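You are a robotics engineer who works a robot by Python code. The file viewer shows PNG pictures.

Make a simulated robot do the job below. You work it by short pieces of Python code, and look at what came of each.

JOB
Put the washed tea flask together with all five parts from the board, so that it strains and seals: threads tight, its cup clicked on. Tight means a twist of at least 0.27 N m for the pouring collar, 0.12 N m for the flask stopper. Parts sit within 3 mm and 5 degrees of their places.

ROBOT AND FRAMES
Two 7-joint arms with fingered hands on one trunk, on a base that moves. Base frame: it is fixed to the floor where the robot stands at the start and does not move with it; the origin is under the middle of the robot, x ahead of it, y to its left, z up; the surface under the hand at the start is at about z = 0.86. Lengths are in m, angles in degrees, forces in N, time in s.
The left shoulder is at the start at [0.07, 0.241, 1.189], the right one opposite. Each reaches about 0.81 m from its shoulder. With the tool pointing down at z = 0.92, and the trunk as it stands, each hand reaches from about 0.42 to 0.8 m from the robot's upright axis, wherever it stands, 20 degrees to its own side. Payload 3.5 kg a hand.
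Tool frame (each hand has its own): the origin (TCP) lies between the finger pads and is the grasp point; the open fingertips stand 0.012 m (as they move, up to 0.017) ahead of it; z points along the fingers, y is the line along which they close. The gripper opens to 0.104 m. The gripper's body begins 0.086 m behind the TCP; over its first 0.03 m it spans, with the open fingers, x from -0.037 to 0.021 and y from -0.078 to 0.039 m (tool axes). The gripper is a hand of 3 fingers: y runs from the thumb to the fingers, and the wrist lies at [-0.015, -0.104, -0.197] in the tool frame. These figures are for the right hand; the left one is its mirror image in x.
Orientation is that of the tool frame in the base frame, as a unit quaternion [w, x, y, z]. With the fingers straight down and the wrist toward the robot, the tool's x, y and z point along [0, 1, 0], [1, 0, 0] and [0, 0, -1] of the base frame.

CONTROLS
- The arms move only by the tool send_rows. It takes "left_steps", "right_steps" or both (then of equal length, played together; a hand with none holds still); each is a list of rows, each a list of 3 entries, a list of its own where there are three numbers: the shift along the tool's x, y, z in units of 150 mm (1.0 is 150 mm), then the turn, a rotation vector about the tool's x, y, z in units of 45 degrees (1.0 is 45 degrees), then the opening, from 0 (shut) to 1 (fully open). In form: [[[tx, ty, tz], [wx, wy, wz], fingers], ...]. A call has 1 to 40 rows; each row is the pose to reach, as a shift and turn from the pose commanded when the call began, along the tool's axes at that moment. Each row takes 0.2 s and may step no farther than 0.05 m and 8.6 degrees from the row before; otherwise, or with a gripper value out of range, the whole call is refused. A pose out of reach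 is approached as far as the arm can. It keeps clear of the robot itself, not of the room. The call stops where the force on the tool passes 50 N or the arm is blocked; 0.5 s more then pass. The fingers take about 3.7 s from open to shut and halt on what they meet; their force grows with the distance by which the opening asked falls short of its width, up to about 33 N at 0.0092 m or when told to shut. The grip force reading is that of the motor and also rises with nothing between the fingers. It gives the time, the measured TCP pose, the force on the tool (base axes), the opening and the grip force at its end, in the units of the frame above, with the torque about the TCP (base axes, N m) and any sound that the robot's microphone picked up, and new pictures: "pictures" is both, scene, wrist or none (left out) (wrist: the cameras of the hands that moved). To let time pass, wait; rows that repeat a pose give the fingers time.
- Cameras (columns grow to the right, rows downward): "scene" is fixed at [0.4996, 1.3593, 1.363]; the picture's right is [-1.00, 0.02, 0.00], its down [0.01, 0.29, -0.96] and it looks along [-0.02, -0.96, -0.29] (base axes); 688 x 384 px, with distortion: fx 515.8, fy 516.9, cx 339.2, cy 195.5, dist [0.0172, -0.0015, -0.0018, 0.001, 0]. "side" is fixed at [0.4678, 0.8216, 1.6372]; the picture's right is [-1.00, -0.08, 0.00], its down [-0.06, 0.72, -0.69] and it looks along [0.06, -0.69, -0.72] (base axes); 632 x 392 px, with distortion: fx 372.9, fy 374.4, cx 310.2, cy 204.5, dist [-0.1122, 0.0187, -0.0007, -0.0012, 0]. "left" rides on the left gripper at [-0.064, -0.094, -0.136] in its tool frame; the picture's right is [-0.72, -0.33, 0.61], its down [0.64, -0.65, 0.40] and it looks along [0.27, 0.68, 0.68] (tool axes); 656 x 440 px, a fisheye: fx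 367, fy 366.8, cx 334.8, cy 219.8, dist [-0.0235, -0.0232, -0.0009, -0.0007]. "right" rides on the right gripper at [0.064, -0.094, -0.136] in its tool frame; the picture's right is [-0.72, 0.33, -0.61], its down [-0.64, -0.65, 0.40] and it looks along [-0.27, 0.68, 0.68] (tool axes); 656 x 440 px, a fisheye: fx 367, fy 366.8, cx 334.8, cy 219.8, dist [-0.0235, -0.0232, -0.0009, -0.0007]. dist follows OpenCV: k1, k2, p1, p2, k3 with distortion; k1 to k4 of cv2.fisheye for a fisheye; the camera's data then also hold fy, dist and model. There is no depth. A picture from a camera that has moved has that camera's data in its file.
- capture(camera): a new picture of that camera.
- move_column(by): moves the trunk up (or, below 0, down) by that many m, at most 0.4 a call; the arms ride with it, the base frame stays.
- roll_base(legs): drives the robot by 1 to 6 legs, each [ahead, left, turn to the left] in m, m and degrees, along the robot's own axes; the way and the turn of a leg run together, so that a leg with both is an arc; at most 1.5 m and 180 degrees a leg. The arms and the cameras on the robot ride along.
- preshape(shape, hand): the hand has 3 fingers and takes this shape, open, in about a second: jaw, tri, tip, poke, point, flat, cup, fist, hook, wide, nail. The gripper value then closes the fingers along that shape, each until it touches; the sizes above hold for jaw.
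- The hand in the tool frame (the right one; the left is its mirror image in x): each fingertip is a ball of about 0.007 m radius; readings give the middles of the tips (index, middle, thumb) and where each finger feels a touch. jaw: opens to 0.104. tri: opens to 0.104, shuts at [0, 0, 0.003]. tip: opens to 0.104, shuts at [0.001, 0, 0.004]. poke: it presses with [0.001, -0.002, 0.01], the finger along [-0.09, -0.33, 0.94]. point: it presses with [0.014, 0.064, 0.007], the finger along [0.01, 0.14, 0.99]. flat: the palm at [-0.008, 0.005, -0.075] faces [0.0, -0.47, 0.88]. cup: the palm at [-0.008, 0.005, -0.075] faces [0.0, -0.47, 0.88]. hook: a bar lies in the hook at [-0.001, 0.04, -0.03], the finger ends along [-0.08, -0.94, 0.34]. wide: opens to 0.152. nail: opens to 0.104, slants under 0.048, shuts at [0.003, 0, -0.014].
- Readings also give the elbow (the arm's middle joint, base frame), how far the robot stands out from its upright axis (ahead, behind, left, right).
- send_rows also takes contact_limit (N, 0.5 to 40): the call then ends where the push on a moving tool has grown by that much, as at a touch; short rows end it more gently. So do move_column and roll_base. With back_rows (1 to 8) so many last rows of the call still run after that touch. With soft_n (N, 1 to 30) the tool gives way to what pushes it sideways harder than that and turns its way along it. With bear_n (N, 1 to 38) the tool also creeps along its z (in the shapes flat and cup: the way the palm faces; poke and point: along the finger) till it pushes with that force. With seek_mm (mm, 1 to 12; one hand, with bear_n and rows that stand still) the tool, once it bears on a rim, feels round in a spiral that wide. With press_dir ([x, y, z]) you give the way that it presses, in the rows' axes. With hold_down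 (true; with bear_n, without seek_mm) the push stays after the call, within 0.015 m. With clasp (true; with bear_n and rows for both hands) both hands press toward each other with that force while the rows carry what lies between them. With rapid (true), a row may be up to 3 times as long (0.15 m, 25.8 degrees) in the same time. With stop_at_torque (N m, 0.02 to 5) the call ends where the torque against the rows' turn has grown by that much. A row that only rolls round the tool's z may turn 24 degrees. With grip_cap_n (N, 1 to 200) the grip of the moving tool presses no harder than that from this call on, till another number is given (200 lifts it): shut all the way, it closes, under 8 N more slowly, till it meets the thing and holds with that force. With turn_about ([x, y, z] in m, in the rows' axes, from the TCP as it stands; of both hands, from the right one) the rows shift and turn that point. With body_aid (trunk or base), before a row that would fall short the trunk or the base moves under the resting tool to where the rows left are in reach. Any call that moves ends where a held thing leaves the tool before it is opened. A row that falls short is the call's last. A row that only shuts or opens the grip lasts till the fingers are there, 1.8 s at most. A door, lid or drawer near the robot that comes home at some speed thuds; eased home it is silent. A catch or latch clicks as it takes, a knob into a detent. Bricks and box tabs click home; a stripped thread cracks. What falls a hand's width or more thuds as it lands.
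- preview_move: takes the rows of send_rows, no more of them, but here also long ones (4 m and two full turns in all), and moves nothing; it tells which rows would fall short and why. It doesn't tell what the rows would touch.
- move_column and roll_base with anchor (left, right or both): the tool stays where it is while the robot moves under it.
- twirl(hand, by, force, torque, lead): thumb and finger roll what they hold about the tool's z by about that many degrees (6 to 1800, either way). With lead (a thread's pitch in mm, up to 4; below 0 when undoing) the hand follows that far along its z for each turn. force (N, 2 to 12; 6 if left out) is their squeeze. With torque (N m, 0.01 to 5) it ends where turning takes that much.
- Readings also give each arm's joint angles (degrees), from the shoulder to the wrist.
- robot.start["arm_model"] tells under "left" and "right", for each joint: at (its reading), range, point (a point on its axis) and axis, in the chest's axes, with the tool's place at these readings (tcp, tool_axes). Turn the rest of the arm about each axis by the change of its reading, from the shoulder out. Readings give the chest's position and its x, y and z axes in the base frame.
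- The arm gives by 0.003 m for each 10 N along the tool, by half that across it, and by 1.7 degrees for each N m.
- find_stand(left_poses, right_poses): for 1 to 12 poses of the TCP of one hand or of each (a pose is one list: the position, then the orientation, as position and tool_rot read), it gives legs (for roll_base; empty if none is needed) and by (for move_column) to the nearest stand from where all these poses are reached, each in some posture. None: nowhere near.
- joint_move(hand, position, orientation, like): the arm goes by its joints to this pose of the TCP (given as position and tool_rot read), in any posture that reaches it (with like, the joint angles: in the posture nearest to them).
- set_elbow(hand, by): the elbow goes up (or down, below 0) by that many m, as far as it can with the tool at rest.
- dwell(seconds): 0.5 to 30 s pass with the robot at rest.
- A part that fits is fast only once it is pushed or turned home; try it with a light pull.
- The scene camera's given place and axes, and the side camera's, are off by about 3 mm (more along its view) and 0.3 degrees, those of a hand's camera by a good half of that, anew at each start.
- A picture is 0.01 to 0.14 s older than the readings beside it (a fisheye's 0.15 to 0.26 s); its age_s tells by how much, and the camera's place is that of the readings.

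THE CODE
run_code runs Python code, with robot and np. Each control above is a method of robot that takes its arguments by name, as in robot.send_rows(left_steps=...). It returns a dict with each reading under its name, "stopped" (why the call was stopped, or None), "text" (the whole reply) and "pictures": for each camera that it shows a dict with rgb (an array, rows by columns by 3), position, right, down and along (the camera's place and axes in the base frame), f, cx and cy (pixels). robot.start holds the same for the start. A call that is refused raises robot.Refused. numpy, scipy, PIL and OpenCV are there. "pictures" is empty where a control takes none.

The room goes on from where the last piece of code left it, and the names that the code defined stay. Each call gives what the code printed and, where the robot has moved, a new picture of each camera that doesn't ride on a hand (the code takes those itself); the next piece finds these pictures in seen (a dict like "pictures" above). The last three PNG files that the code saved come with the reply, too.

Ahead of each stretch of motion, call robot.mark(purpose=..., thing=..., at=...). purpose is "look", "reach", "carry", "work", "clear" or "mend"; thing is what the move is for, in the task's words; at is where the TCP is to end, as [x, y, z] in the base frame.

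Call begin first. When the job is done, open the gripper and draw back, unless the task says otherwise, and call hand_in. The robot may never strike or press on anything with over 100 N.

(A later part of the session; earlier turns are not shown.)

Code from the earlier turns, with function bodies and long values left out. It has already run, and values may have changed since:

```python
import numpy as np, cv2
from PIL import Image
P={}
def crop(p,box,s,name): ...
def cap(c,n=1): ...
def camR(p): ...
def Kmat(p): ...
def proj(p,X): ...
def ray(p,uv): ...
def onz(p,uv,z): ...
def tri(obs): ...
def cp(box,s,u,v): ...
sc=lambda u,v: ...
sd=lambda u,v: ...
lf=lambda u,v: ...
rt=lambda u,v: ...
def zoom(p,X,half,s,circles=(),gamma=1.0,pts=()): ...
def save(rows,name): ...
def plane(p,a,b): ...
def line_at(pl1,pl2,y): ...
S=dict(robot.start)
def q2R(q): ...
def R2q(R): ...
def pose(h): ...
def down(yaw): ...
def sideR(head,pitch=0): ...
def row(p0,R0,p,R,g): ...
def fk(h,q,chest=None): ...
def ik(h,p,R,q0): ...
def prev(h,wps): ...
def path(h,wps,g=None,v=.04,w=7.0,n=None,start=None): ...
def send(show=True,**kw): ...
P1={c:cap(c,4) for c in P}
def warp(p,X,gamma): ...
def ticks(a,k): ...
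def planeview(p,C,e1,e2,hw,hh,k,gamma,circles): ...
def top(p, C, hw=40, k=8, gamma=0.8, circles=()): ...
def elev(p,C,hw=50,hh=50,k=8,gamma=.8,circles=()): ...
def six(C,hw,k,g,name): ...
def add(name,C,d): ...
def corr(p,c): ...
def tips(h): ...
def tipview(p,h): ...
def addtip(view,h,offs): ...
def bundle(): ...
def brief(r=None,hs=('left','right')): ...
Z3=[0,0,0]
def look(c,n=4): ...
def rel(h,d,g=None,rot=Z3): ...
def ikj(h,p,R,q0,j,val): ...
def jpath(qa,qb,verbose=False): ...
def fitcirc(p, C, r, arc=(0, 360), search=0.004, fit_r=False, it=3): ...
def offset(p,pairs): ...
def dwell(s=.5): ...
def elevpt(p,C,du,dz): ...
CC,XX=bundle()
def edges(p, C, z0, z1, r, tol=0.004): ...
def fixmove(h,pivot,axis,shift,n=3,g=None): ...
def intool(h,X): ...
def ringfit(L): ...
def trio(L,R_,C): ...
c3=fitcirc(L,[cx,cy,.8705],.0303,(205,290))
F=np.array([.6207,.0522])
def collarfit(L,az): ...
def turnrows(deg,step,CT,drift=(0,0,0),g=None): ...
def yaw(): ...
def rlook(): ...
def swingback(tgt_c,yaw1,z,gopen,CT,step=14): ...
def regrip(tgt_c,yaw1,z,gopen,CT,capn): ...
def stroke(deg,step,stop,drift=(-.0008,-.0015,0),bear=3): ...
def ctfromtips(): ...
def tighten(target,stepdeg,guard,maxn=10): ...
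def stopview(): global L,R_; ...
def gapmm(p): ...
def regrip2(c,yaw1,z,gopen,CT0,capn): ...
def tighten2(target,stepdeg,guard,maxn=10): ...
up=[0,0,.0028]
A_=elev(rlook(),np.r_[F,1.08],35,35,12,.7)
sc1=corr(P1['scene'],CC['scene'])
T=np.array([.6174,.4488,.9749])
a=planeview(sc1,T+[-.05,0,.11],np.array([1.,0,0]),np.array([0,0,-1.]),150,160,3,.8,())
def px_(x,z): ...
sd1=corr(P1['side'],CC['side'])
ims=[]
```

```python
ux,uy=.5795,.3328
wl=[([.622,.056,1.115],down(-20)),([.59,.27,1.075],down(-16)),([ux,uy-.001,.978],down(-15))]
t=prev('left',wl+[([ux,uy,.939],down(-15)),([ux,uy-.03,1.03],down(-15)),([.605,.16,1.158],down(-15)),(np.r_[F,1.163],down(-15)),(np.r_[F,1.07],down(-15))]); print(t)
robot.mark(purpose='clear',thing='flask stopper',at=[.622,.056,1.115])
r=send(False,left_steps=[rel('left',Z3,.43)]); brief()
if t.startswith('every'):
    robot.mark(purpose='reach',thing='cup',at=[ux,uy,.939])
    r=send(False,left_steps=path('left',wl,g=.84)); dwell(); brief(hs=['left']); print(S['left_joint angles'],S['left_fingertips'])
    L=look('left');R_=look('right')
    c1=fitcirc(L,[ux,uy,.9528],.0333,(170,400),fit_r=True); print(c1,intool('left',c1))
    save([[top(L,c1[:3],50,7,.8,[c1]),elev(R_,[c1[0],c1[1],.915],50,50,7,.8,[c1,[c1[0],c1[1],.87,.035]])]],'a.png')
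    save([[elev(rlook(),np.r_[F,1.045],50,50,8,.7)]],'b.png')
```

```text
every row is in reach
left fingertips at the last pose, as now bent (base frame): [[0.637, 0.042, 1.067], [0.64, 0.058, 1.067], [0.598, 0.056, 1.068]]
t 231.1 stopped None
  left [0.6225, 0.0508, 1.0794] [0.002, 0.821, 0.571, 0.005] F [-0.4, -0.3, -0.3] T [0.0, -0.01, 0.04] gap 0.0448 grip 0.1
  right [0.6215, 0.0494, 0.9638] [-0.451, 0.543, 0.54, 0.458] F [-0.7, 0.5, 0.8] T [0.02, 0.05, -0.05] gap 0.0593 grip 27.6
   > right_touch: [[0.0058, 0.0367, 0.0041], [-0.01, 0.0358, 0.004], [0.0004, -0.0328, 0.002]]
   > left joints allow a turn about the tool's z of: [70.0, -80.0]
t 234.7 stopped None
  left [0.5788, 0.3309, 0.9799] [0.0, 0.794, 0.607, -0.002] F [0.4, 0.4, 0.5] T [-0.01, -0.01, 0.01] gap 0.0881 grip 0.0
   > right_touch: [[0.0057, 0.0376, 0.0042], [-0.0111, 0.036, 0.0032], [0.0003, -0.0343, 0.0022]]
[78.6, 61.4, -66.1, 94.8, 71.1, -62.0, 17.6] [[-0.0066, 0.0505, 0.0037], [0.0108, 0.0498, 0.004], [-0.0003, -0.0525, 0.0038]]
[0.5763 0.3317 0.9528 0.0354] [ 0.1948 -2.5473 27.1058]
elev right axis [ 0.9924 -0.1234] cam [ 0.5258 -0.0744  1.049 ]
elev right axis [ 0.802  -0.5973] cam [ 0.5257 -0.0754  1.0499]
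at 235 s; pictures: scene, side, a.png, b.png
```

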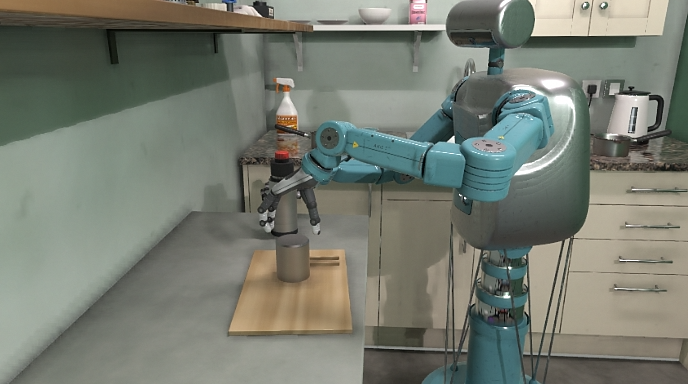

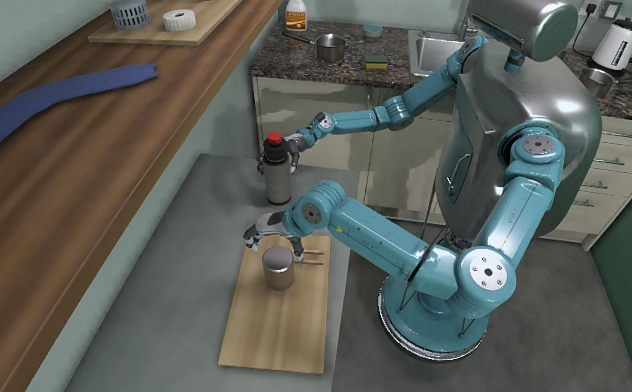

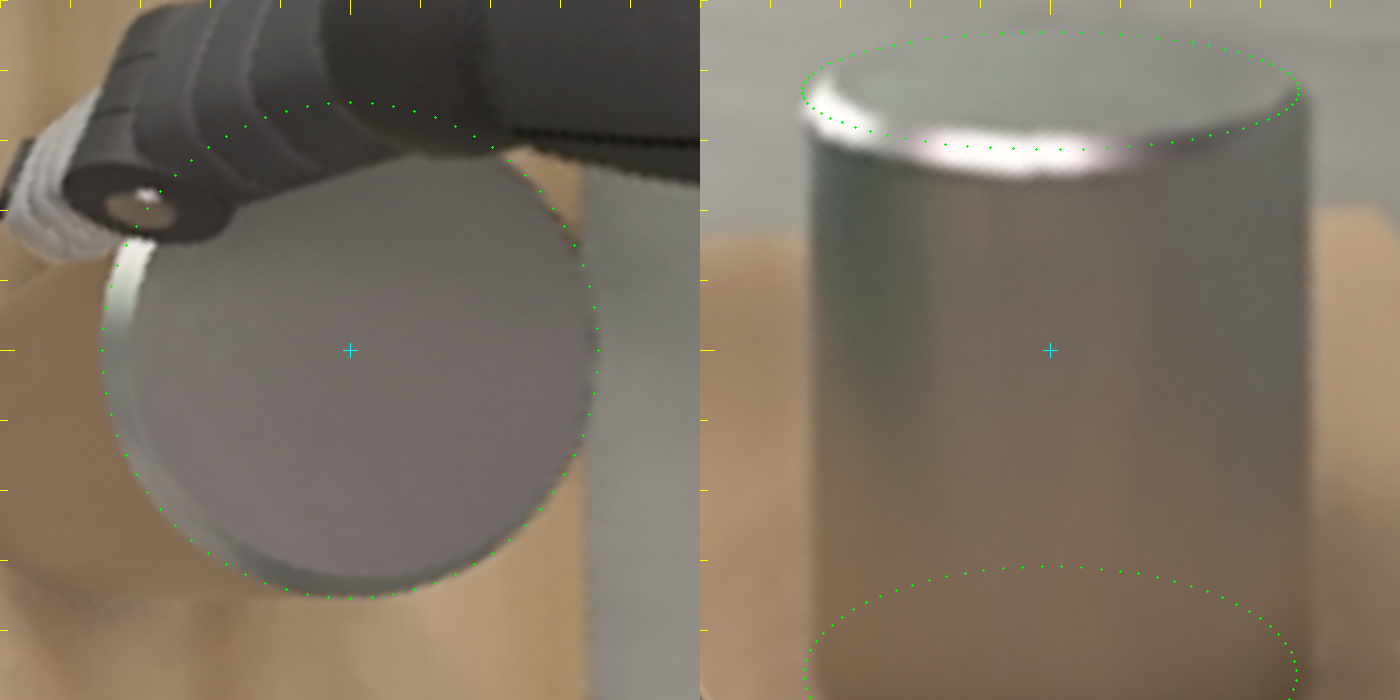

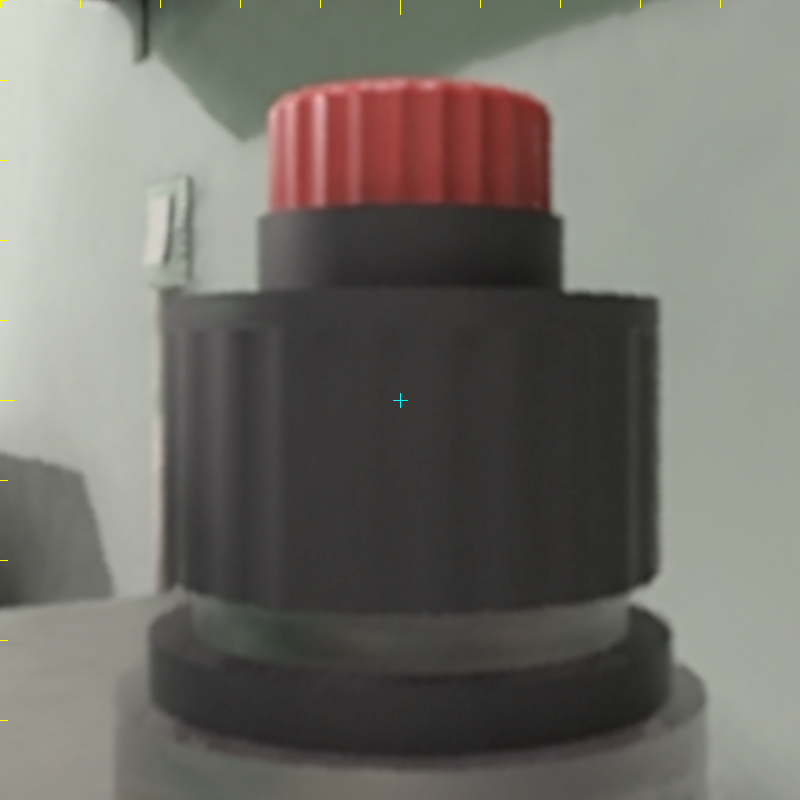

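```python
ux,uy=.5784,.3322
tg=np.array([ux,uy,.939])-down(-15).apply([.0014,-.001,0])
r=send(False,left_steps=path('left',[(tg,down(-15))],g=.78,n=5)); d=tg-pose('left')[0]; print(d,r['stopped'])
rows=([rel('left',d,.74)] if np.abs(d[:2]).max()>.0016 else []); d=d if rows else Z3
r=send(False,left_steps=rows+[rel('left',d,0)],grip_cap_n=25); brief(hs=['left']); print(S['left_fingertips'])
L=look('left');R_=look('right')
c1=fitcirc(L,[ux,uy,.9528],.0330,(190,280)); c2=fitcirc(L,[ux,uy,.8705],.0355,(160,270)); print(c1,intool('left',c1),intool('left',c2))
save([[top(L,c1[:3]-[.02,.01,0],70,5,.8,[c1,c2]),elev(R_,[ux,uy,.925],70,70,5,.8,[c1,c2])]],'a.png')
```

```text
[-0.0008 -0.0021 -0.0009] None
t 237.7 stopped None
  left [0.5799, 0.33, 0.9388] [-0.002, 0.793, 0.609, -0.001] F [0.1, -0.8, -0.5] T [0.04, 0.0, 0.03] gap 0.0621 grip 24.7
   > left_touch: [[-0.0053, 0.0336, 0.0042], [0.0107, 0.035, 0.0041], [0.0019, -0.0363, 0.0027]]
   > right_touch: [[0.0055, 0.0369, 0.0043], [-0.0112, 0.0364, 0.0036], [0.0002, -0.0335, 0.0022]]
   > left joints allow a turn about the tool's z of: [80.0, -150.0]
[[-0.0059, 0.0386, 0.0033], [0.0112, 0.0388, 0.0041], [0.0, -0.0398, 0.003]]
[0.5771 0.3305 0.9528 0.033 ] [ -0.2721  -2.9131 -13.9876] [ 2.9749 -0.8662 68.307 ]
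elev right axis [ 0.9917 -0.1283] cam [ 0.5258 -0.0744  1.049 ]
at 238 s; pictures: scene, side, a.png
```

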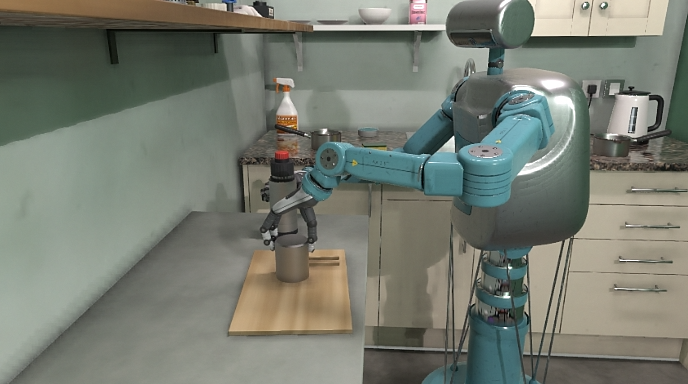

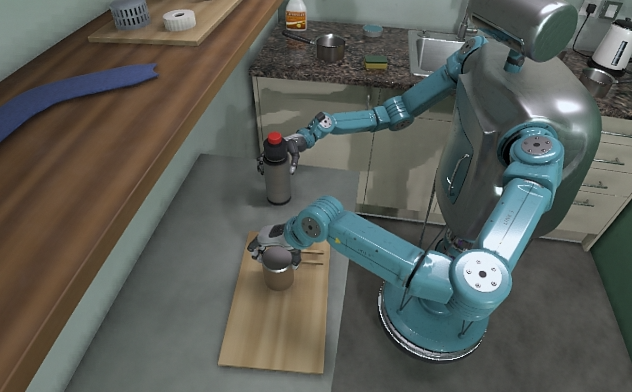

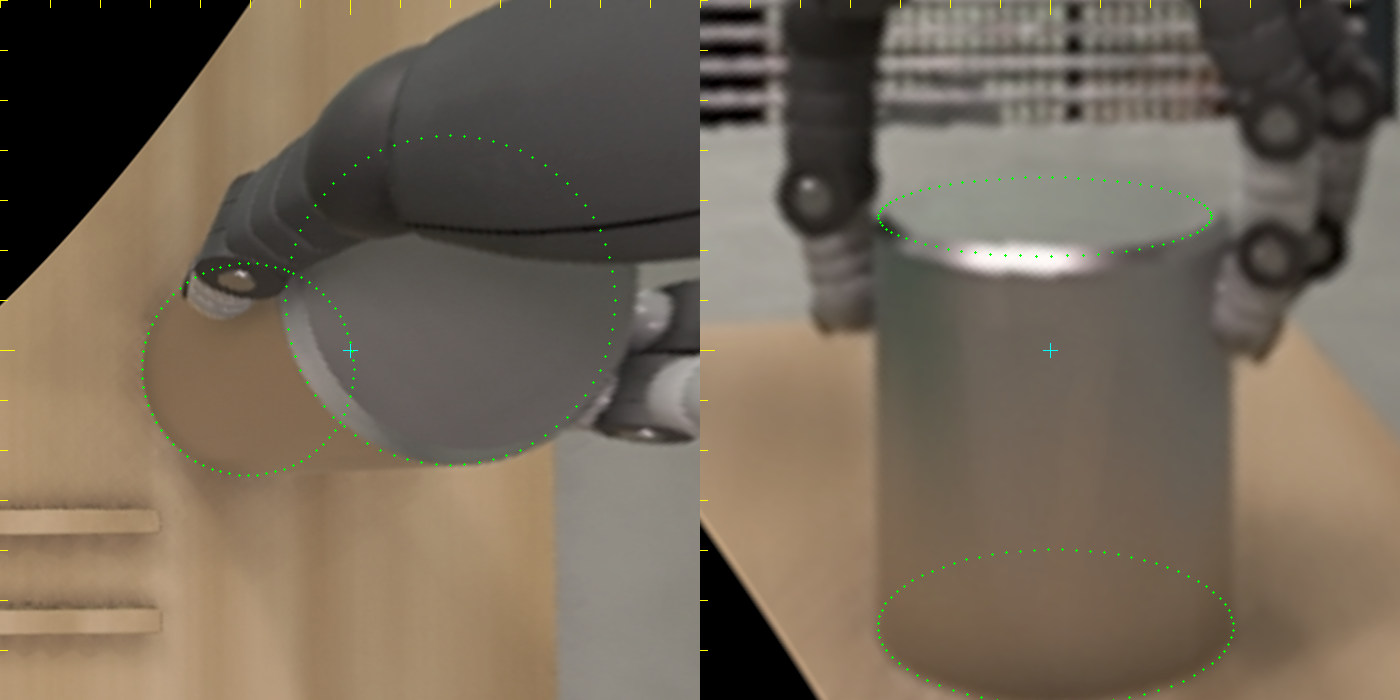

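```python
CT=np.array([.0025,-.0003,0]); FL=np.array([.6212,.0518])
tg=np.r_[FL,1.134]-down(-15).apply(CT)
robot.mark(purpose='carry',thing='cup',at=[tg[0],tg[1],1.083])
r=send(False,left_steps=path('left',[([.581,.32,1.01],down(-15)),([.6,.19,1.15],down(-15)),([.612,.12,1.164],down(-15)),([tg[0],tg[1]+.004,1.161],down(-15)),(tg,down(-15))],v=.027))
if r['stopped'] is None: dwell()
else: print(r['stopped'])
brief(); print(S['left_fingertips'],S['left_joint angles'])
def cupview():
    global L,R_,c2,c3
    L=look('left');R_=rlook(); p0,R0=pose('left'); cc=p0+R0.apply(CT+[0,0,.0683])
    c2=fitcirc(L,cc,.0355,(150,280),search=.005); c3=fitcirc(L,np.r_[FL,1.010],.032,(130,270)); print(c2,intool('left',c2),c3)
    save([[elev(R_,np.r_[F,1.06],55,55,8,.7),elev(L,np.r_[FL,1.02],55,55,8,.6,[c2,c3])]],'a.png')
    save([[top(L,np.r_[FL,1.03],60,6,.6,[c2,c3]),elev(look('scene'),np.r_[FL,1.06],90,90,4,.8)]],'b.png')
cupview()
```

```text
t 242.9 stopped None
  left [0.6216, 0.0488, 1.1306] [0.001, 0.793, 0.609, 0.003] F [0.2, -0.4, -0.9] T [0.03, -0.03, -0.02] gap 0.0594 grip 25.3
  right [0.6214, 0.0493, 0.9639] [-0.45, 0.543, 0.539, 0.459] F [-0.2, 0.2, 1.6] T [0.01, 0.05, -0.05] gap 0.0591 grip 28.2
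   > left_touch: [[-0.0049, 0.0339, 0.0038], [0.0102, 0.0337, 0.0042], [-0.0001, -0.0365, 0.0029]]
   > right_touch: [[0.0063, 0.0376, 0.0036], [-0.0105, 0.0367, 0.004], [-0.0003, -0.0332, 0.0015]]
[[-0.0059, 0.0386, 0.0033], [0.0112, 0.0388, 0.0041], [-0.0011, -0.0408, 0.0032]] [102.9, 15.7, -70.0, 73.9, 63.7, -83.9, 40.3]
[0.6201 0.0518 1.0623 0.0355] [ 2.2835 -2.6139 68.2871] [0.6213 0.0514 1.01   0.032 ]
elev right axis [ 0.802  -0.5973] cam [ 0.5257 -0.0754  1.0499]
elev right axis [ 0.3516 -0.9361] cam [0.5118 0.0107 1.2656]
elev right axis [-0.9956 -0.0933] cam [0.4989 1.3567 1.3625]
at 243 s; pictures: scene, side, a.png, b.png
```

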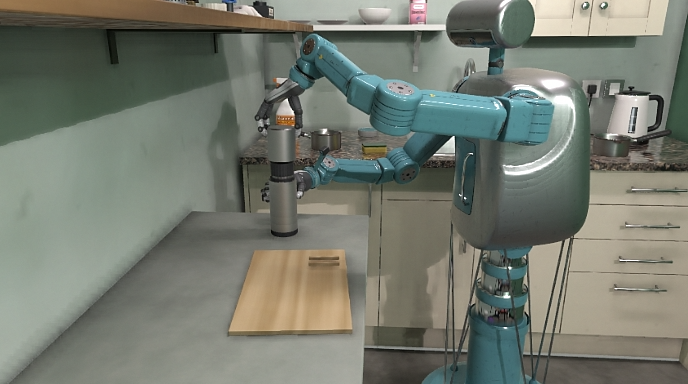

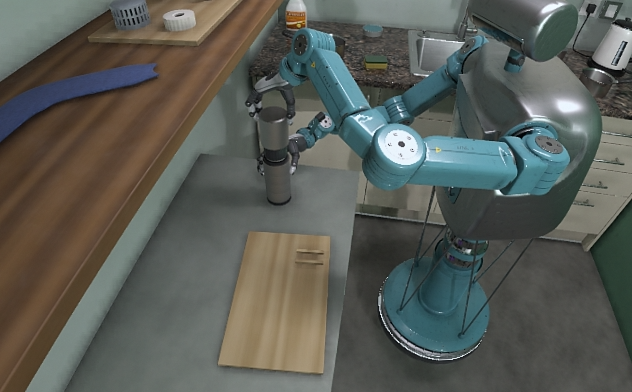

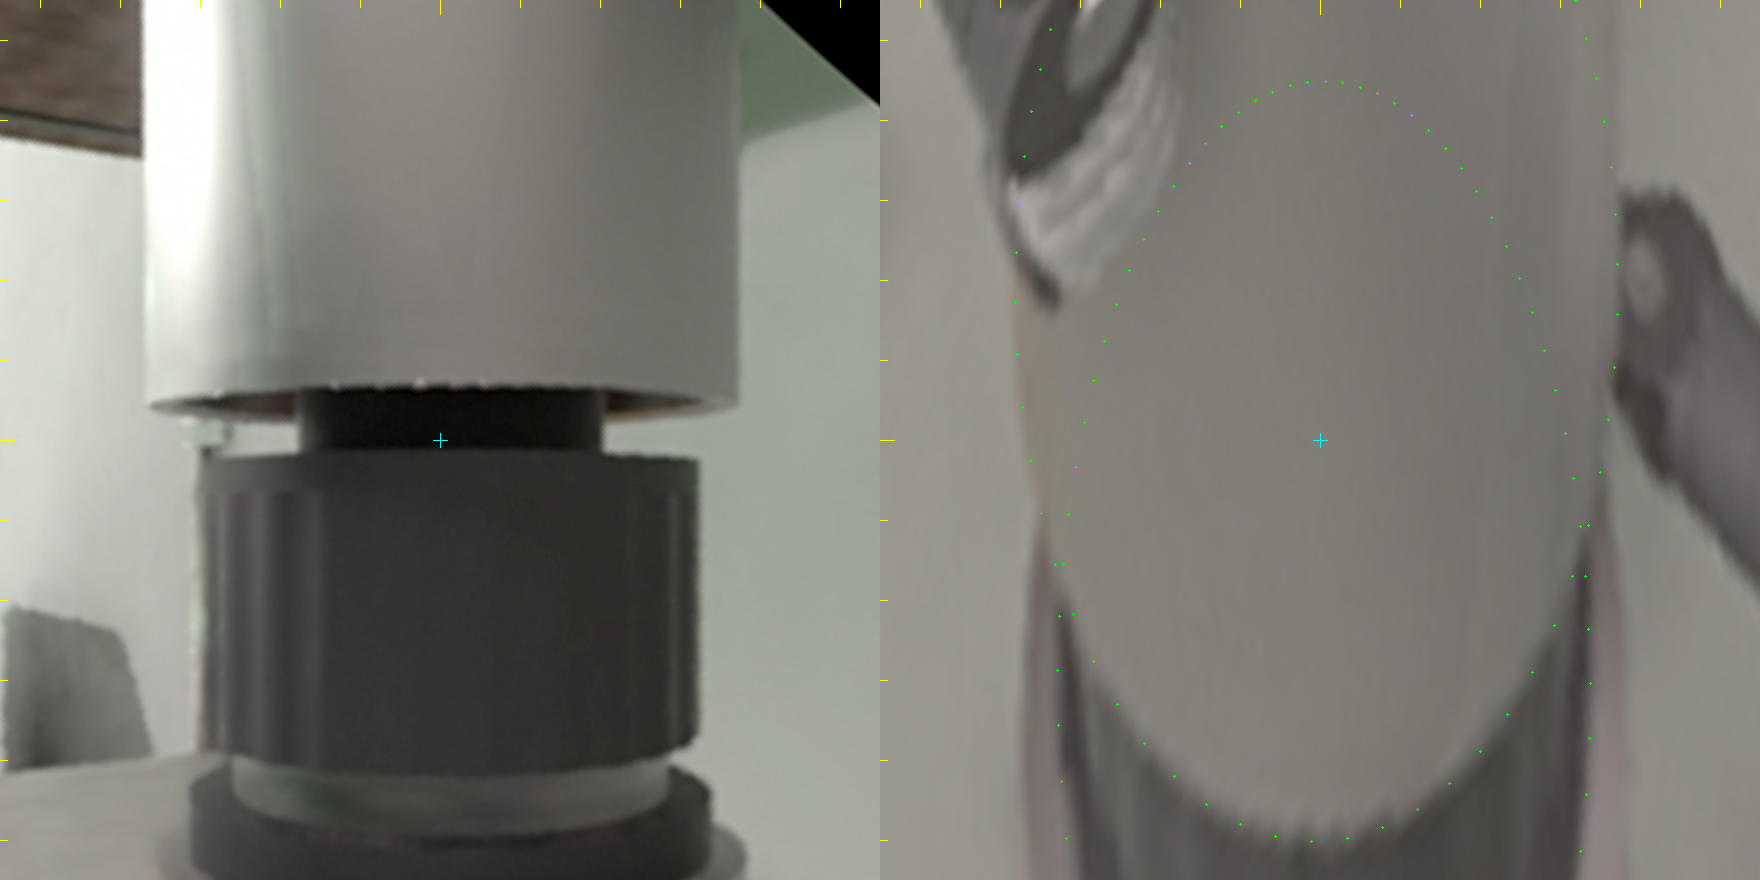

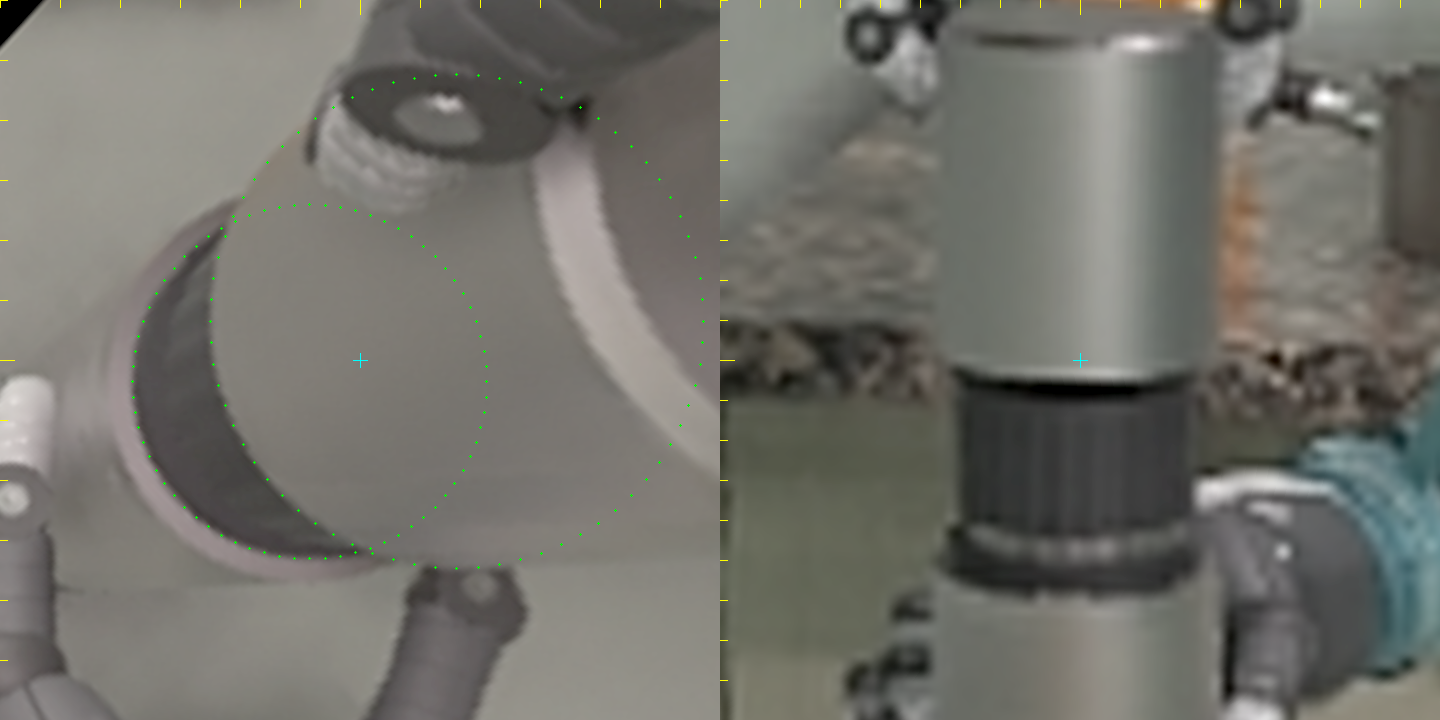

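```python
r=send(False,left_steps=[rel('left',[.0008,-.0007,-dz]) for dz in np.r_[.002,np.arange(.006,.0461,.005),np.arange(.048,.0581,.002)]],contact_limit=4); print(r['stopped'],[l for l in r['text'].split('\n') if 'heard' in l]); dwell(); brief()
L=look('left');R_=rlook()
save([[elev(R_,np.r_[F,1.04],55,55,8,.7),top(L,np.r_[FL,1.01],55,8,.6)]],'a.png')
```

```text
stopped in row 16 (left hand): the force on the tool changed by as much as was asked; the commanded pose now lies on the row's line, as far along as the tool got []
t 247.2 stopped None
  left [0.62, 0.0469, 1.0804] [0.001, 0.793, 0.609, 0.003] F [0.4, -0.5, 0.9] T [0.0, -0.02, 0.0] gap 0.0594 grip 24.9
  right [0.6213, 0.0494, 0.9637] [-0.451, 0.544, 0.54, 0.458] F [-1.3, 0.5, 0.2] T [-0.02, 0.12, 0.03] gap 0.0592 grip 28.0
   > left_touch: [[-0.0054, 0.0341, 0.0043], [0.0101, 0.0352, 0.0044], [0.0005, -0.0362, 0.0035]]
   > right_touch: [[0.0057, 0.0366, 0.0034], [-0.0104, 0.0378, 0.0032], [-0.0001, -0.033, 0.0021]]
elev right axis [ 0.802  -0.5973] cam [ 0.5257 -0.0754  1.0499]
at 247 s; pictures: scene, side, a.png
```

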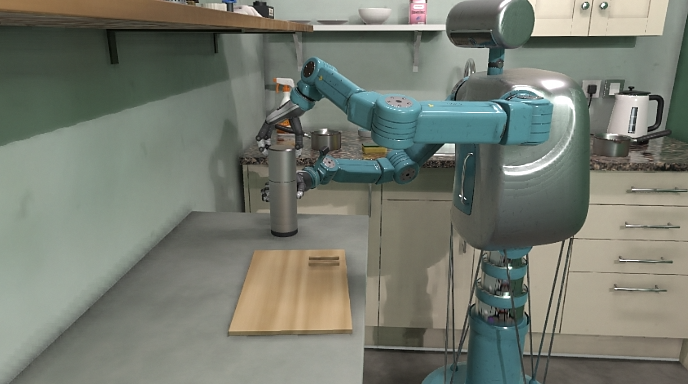

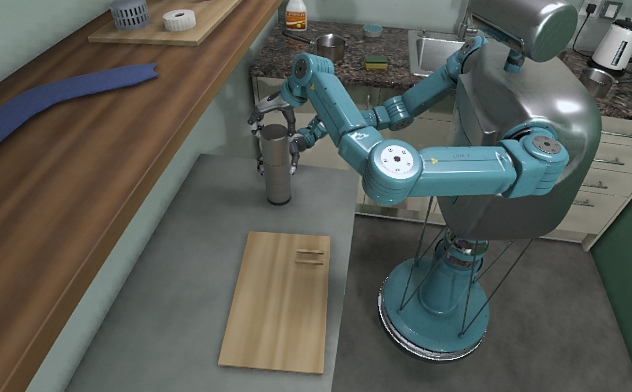

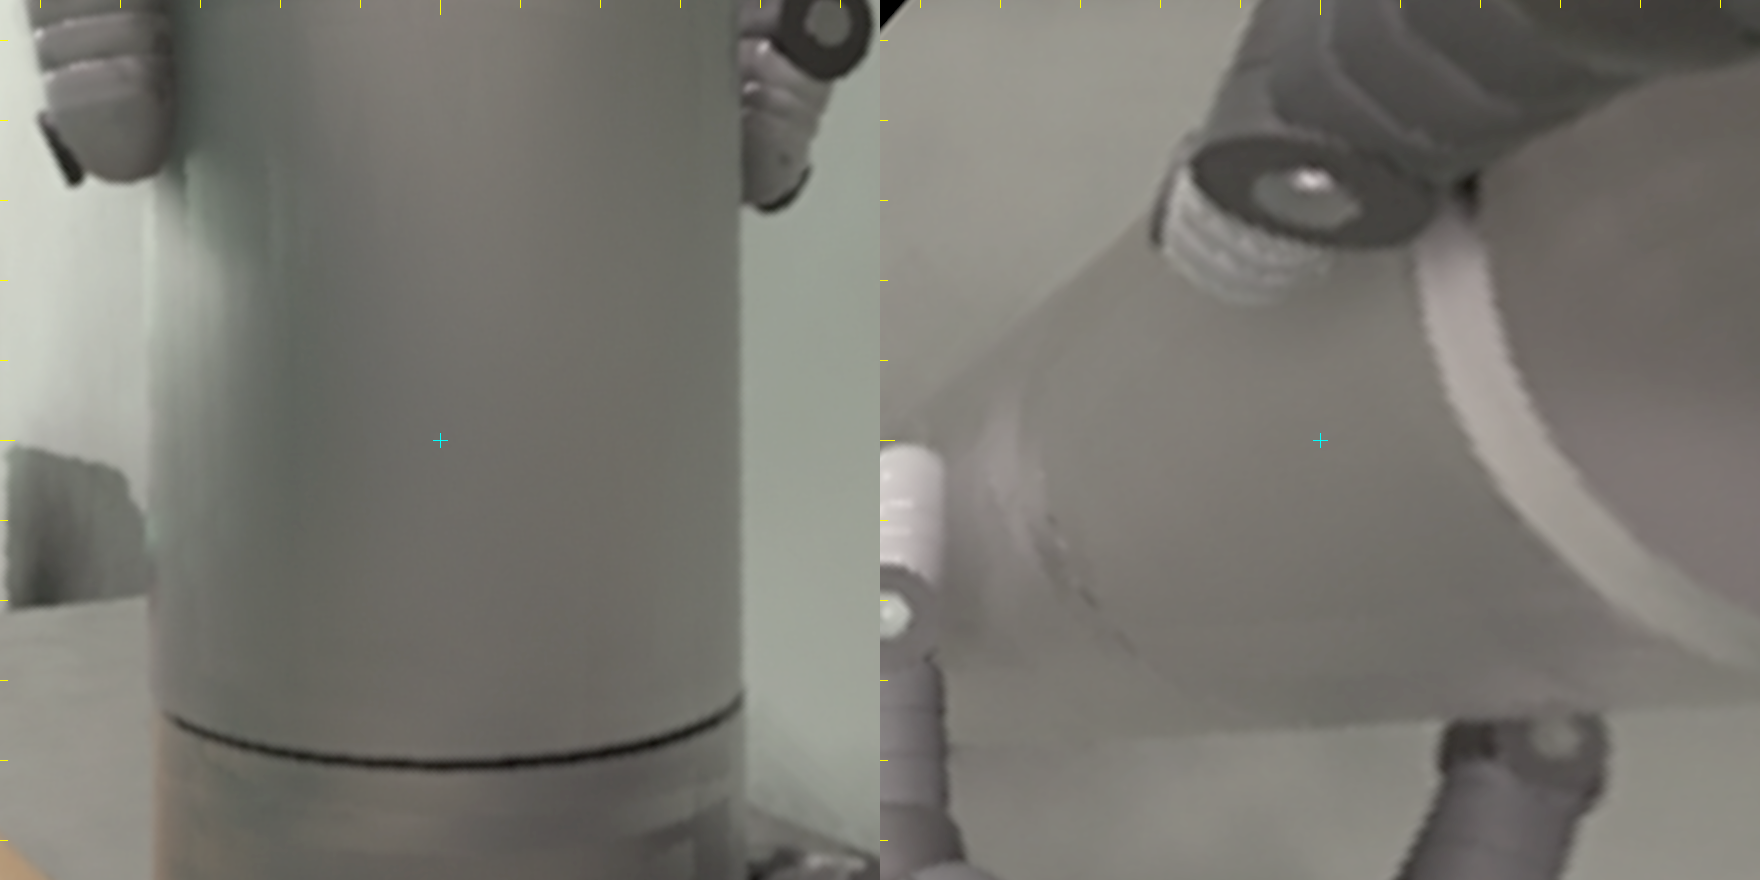

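```python
robot.mark(purpose='work',thing='cup',at=[.62,.047,1.078])
A_=elev(R_,np.r_[F,1.04],55,55,8,.7)
r=send(False,left_steps=[rel('left',Z3,0)]*8,bear_n=18,grip_cap_n=33); brief(); print(S.get('left_mean force'),S['left_fingertips'])
save([[A_,elev(rlook(),np.r_[F,1.04],55,55,8,.7)]],'a.png')
```

```text
elev right axis [ 0.802  -0.5973] cam [ 0.5257 -0.0754  1.0499]
t 248.9 stopped None
  left [0.6216, 0.0485, 1.0771] [0.003, 0.793, 0.61, 0.003] F [0.5, -1.2, 15.7] T [0.07, 0.17, 0.03] gap 0.0576 grip 32.8
  right [0.6208, 0.0493, 0.9638] [-0.45, 0.542, 0.541, 0.459] F [1.5, 0.8, -0.3] T [0.0, 0.02, -0.03] gap 0.0594 grip 28.4
   > left_touch: [[-0.0046, 0.0334, 0.0035], [0.0102, 0.0342, 0.0043], [0.0003, -0.0362, 0.003]]
   > right_touch: [[0.0052, 0.0371, 0.0055], [-0.0113, 0.0371, 0.0041], [-0.0003, -0.034, 0.0022]]
   > left joints allow a turn about the tool's z of: [70.0, -80.0]
   > heard: snap
[0.49, -0.65, 13.55] [[-0.0058, 0.0369, 0.0046], [0.0112, 0.0388, 0.0041], [0.0006, -0.0397, 0.0033]]
elev right axis [ 0.802  -0.5973] cam [ 0.5257 -0.0754  1.0499]
at 249 s; pictures: scene, side, a.png
```

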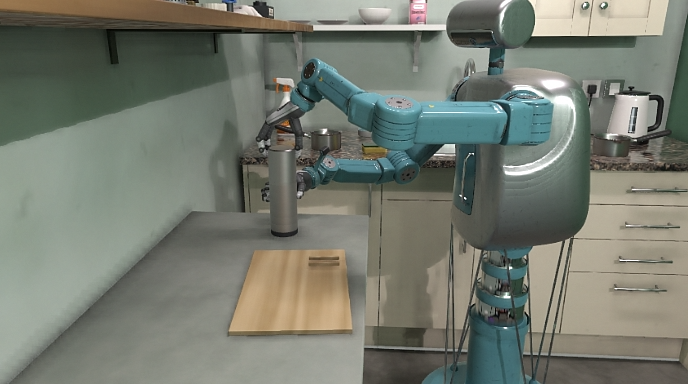

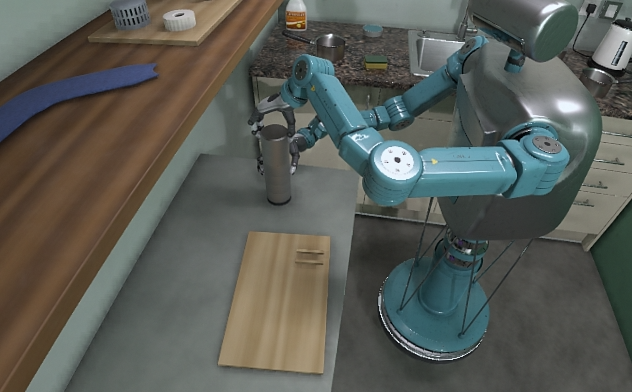

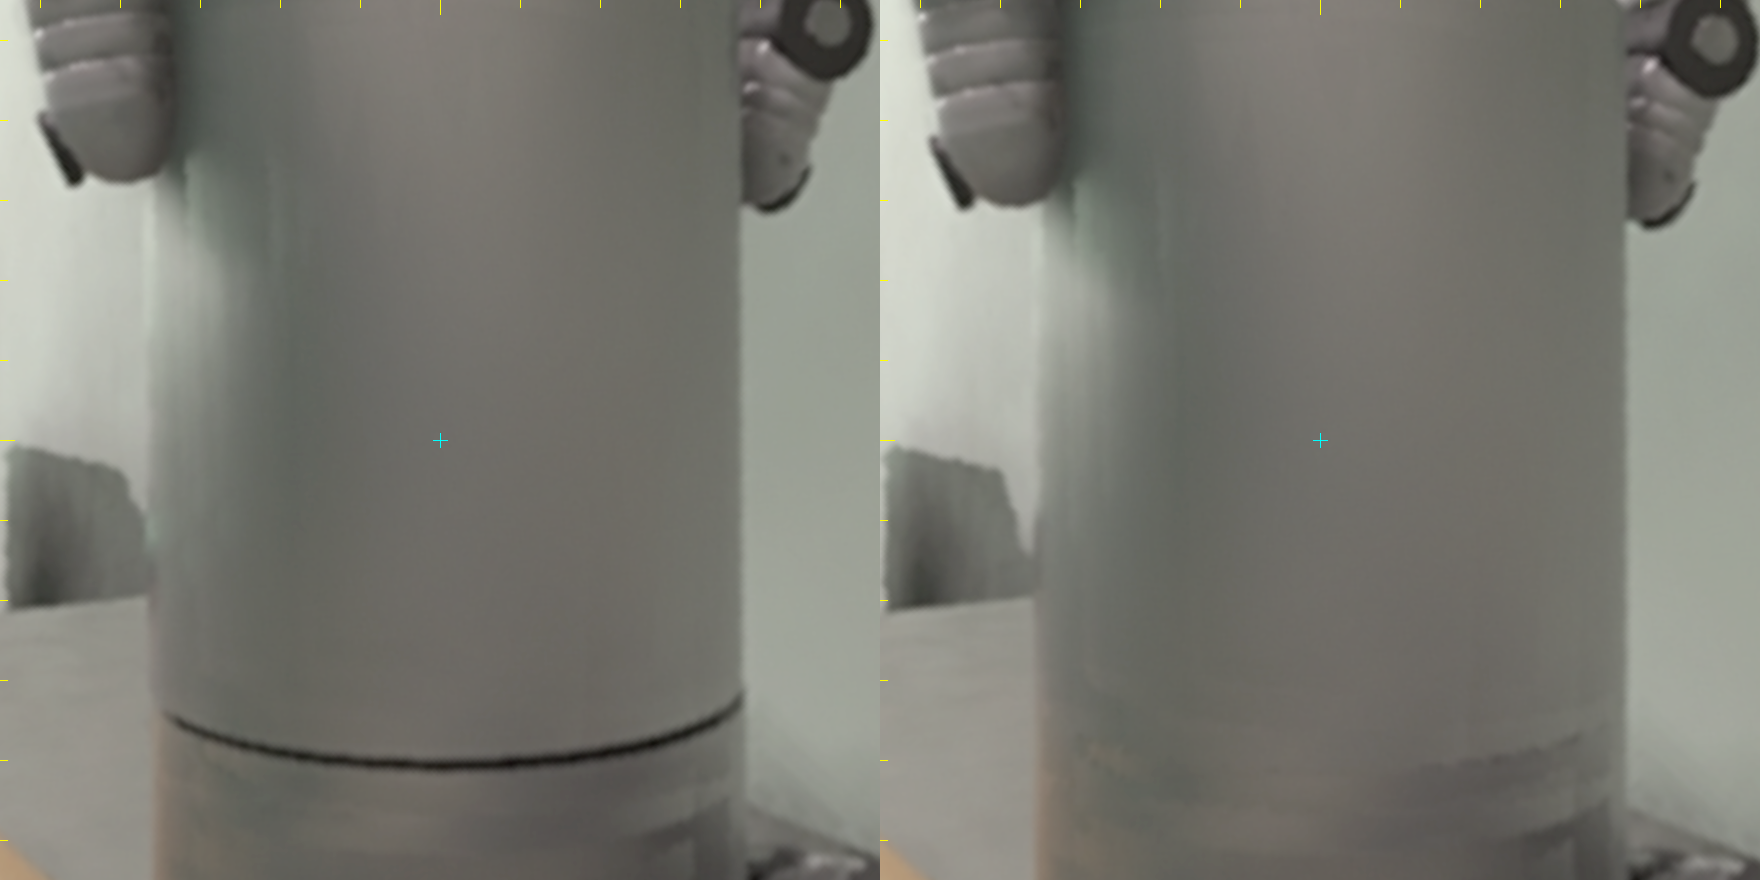

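```python
for dz in(.005,.0015,.001,.001,.001,.001):
    r=send(False,left_steps=[rel('left',[0,0,dz/2]),rel('left',[0,0,dz])]); print(S['left_position'],S['left_force'],S['right_force'],[l for l in r['text'].split('\n') if 'heard' in l])
    if S['left_force'][2]<-2.3 or 'heard' in r['text']: break
dwell(); print(S['left_mean force'],S['right_mean force'])
save([[elev(rlook(),np.r_[F,1.04],55,55,8,.7)]],'a.png')
```

```text
[0.6215, 0.0484, 1.0775] [1.6, 0.6, 9.6] [-0.8, 0.2, 0.1] []
[0.6222, 0.0471, 1.0778] [1.0, -1.8, 7.8] [-0.5, 0.0, -0.6] []
[0.6222, 0.0473, 1.0779] [0.8, -1.3, 6.6] [-0.7, -0.9, -0.5] []
[0.6217, 0.0471, 1.079] [1.2, -1.6, 3.3] [-0.9, 0.8, -0.2] []
[0.6218, 0.0469, 1.079] [1.0, -1.9, 2.8] [-2.1, 1.1, -0.2] []
[0.6218, 0.0468, 1.0792] [0.7, -0.1, 0.0] [-0.6, 0.3, 0.5] []
[1.28, -0.75, 0.04] [-1.77, -0.13, 0.21]
elev right axis [ 0.802  -0.5973] cam [ 0.5257 -0.0754  1.0499]
at 253 s; pictures: scene, side, a.png
```

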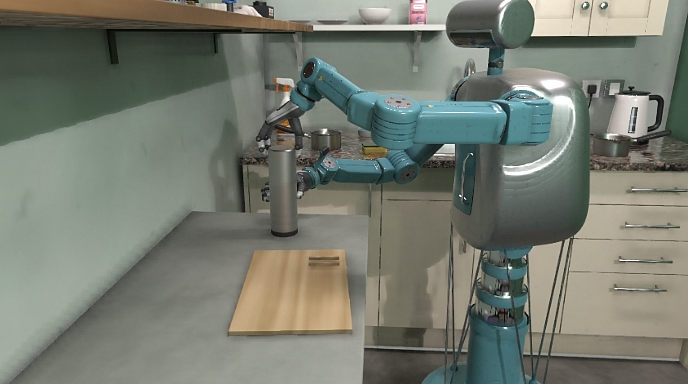

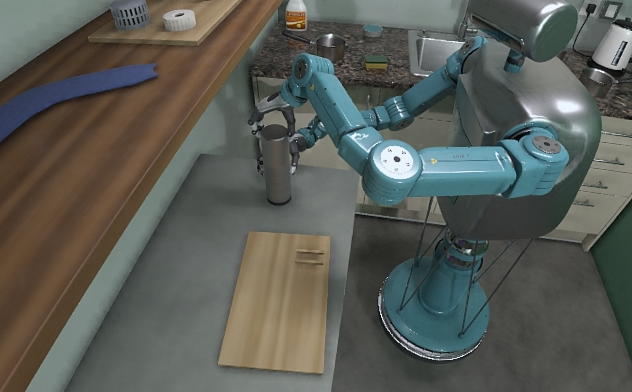

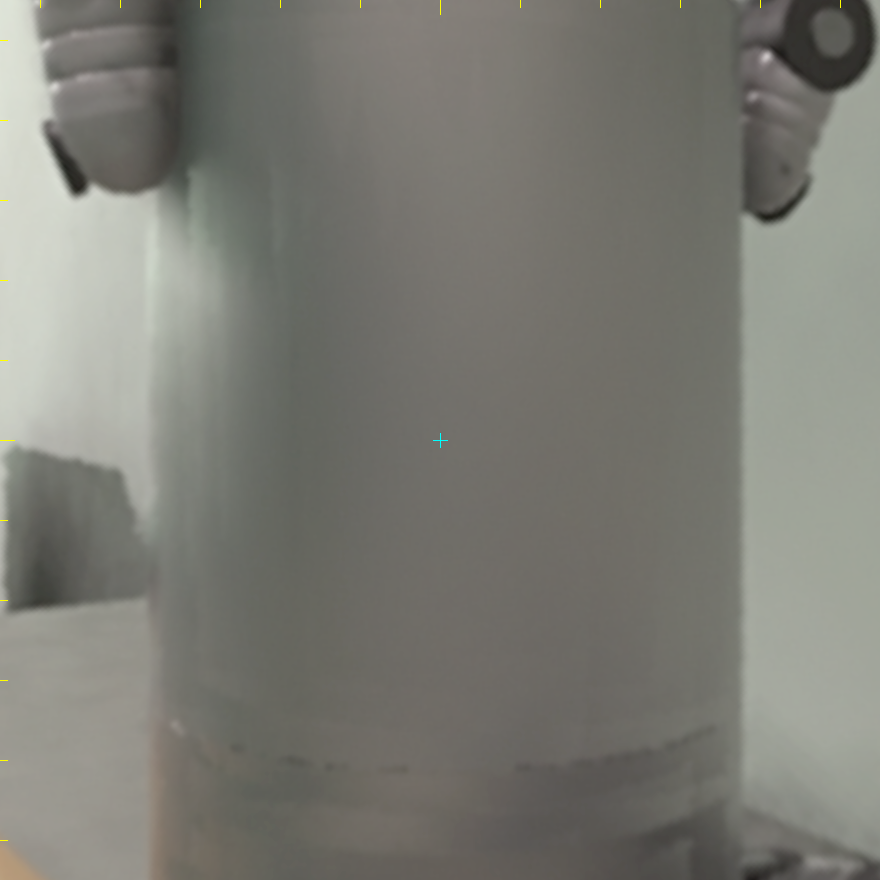

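```python
r=send(False,left_steps=[rel('left',[0,0,.001]),rel('left',[0,0,.002])]); brief(); dwell(); print(S['left_mean force'],S['right_mean force'])
save([[elev(rlook(),np.r_[F,1.04],55,55,8,.7)]],'a.png')
```

```text
t 253.3 stopped None
  left [0.6219, 0.0468, 1.0794] [-0.001, 0.792, 0.611, 0.001] F [1.9, -1.1, -1.8] T [0.03, 0.03, 0.02] gap 0.0572 grip 33.1
  right [0.6211, 0.0496, 0.9635] [-0.45, 0.542, 0.541, 0.459] F [-2.0, 1.6, 1.0] T [-0.06, -0.05, -0.05] gap 0.0598 grip 28.3
   > left_touch: [[-0.0048, 0.0328, 0.0038], [0.0103, 0.0344, 0.0041], [0.0016, -0.0362, 0.0024]]
   > right_touch: [[0.0064, 0.0358, 0.0054], [-0.0101, 0.037, 0.0041], [-0.0004, -0.0349, 0.0024]]
   > left joints allow a turn about the tool's z of: [70.0, -80.0]
[1.22, -0.45, -2.37] [-1.51, 0.06, 0.84]
elev right axis [ 0.802  -0.5973] cam [ 0.5257 -0.0754  1.0499]
at 254 s; pictures: scene, side, a.png
```

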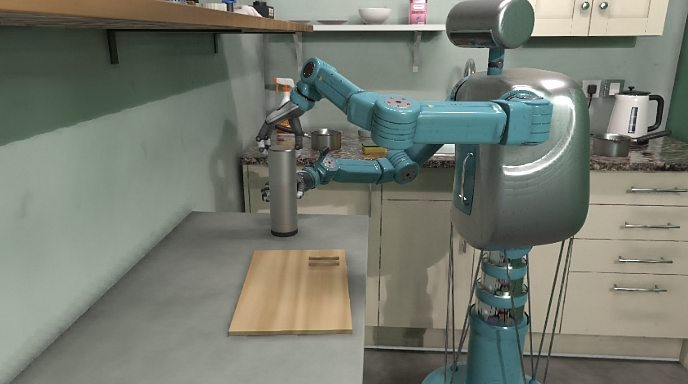

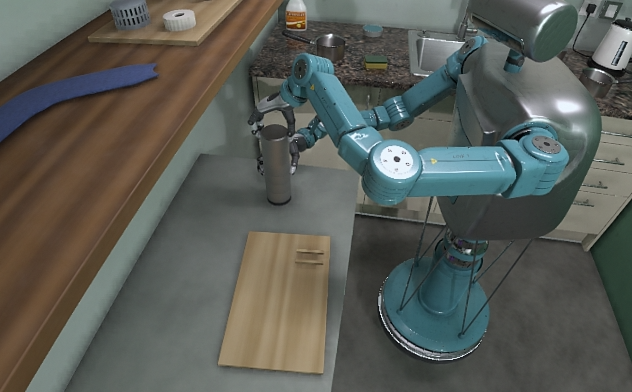

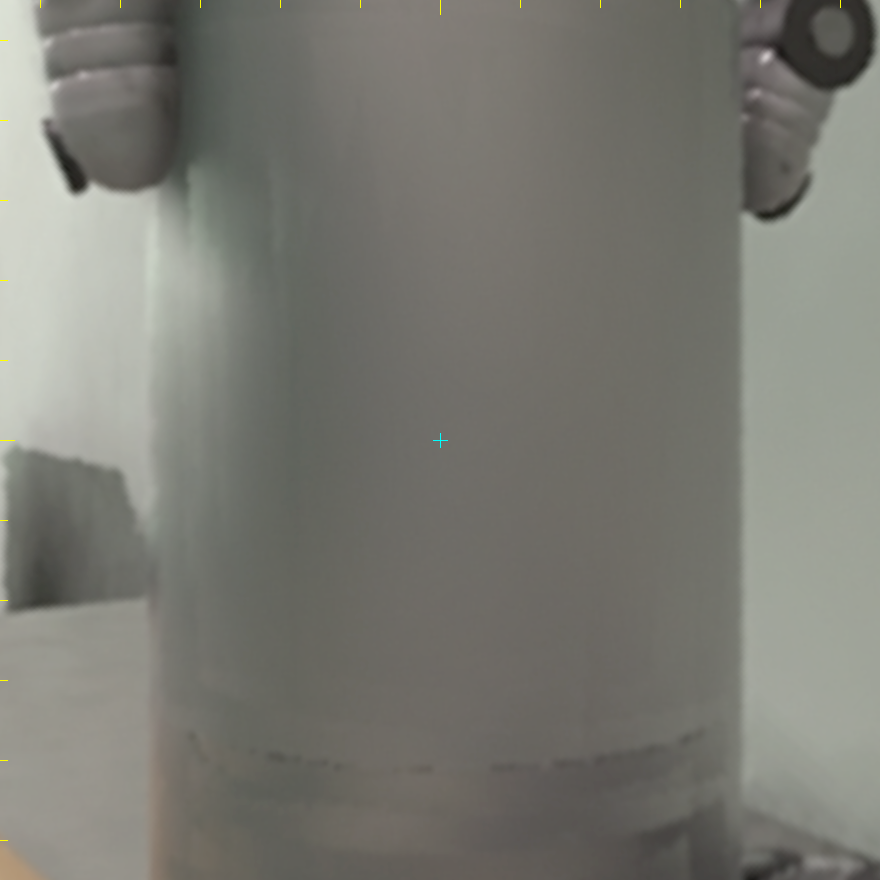

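```python
robot.mark(purpose='clear',thing='cup and flask body',at=[.50,.24,1.14])
r=send(False,left_steps=[rel('left',Z3,.88)]); brief(hs=['left'])
r=send(False,right_steps=[rel('right',Z3,1.0)]); brief()
pl,Rl=pose('left'); pr,Rr=pose('right')
wl=[(pl+[0,0,.048],Rl),([.59,.11,1.14],down(-15)),([.50,.24,1.14],down(-15))]
wr=[(pr-Rr.apply([0,0,.075]),Rr),([.57,-.13,1.01],Rr)]
n=12; ll=path('left',wl,n=n); rr=path('right',wr,n=n)
t=robot.preview_move(left_steps=ll,right_steps=rr)['text']; print(t)
if t.startswith('every') and S['left_finger_gap']>.08 and S['right_finger_gap']>.09:
    r=send(False,left_steps=ll,right_steps=rr); brief(); dwell(); 
    L=look('left');R_=look('right')
    save([[elev(R_,np.r_[F,.98],70,130,3.5,.8),elev(L,np.r_[F,.98],70,130,3.5,.8),elev(look('scene'),np.r_[F,.98],70,130,3.5,.8),elev(corr(P['scene'],CC['scene']),np.r_[F,.98],70,130,3.5,.8)]],'a.png')
```

```text
t 255.2 stopped None
  left [0.6207, 0.0483, 1.0804] [0.0, 0.792, 0.61, 0.002] F [0.1, -0.3, -0.2] T [-0.01, -0.01, -0.01] gap 0.0935 grip 0.1
   > right_touch: [[0.0058, 0.0362, 0.0051], [-0.0096, 0.036, 0.005], [0.0004, -0.0349, 0.0013]]
   > left joints allow a turn about the tool's z of: [70.0, -80.0]
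t 256.8 stopped None
  left [0.6207, 0.0483, 1.0802] [0.0, 0.792, 0.61, 0.002] F [-0.1, 0.2, -0.5] T [0.02, 0.04, -0.01] gap 0.092 grip 0.0
  right [0.6213, 0.0496, 0.9633] [-0.45, 0.543, 0.541, 0.459] F [0.1, 0.3, 0.0] T [0.01, -0.03, 0.01] gap 0.1041 grip 0.0
   > right joints allow a turn about the tool's z of: [0.0, 0.0]
every row is in reach
left fingertips at the last pose, as now bent (base frame): [[0.551, 0.221, 1.135], [0.555, 0.237, 1.135], [0.449, 0.254, 1.136]]
right fingertips at the last pose, as now bent (base frame): [[0.629, -0.127, 1.017], [0.63, -0.129, 1.0], [0.51, -0.129, 1.01]]
t 259.7 stopped None
  left [0.5016, 0.2392, 1.138] [-0.001, 0.792, 0.61, 0.0] F [-0.1, 0.1, 0.1] T [0.04, 0.02, -0.03] gap 0.0921 grip 0.0
  right [0.569, -0.1297, 1.0128] [-0.451, 0.543, 0.539, 0.459] F [-0.3, 0.7, 0.2] T [0.04, 0.0, 0.02] gap 0.1041 grip 0.0
   > left joints allow a turn about the tool's z of: [120.0, -160.0]
   > right joints allow a turn about the tool's z of: [140.0, -90.0]
elev right axis [ 0.9005 -0.4349] cam [ 0.4732 -0.2533  1.0978]
elev right axis [-0.5507 -0.8347] cam [0.3929 0.2025 1.2749]
elev right axis [-0.9957 -0.093 ] cam [0.4989 1.3567 1.3625]
elev right axis [-0.9957 -0.093 ] cam [0.4989 1.3567 1.3625]
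at 260 s; pictures: scene, side, a.png
```

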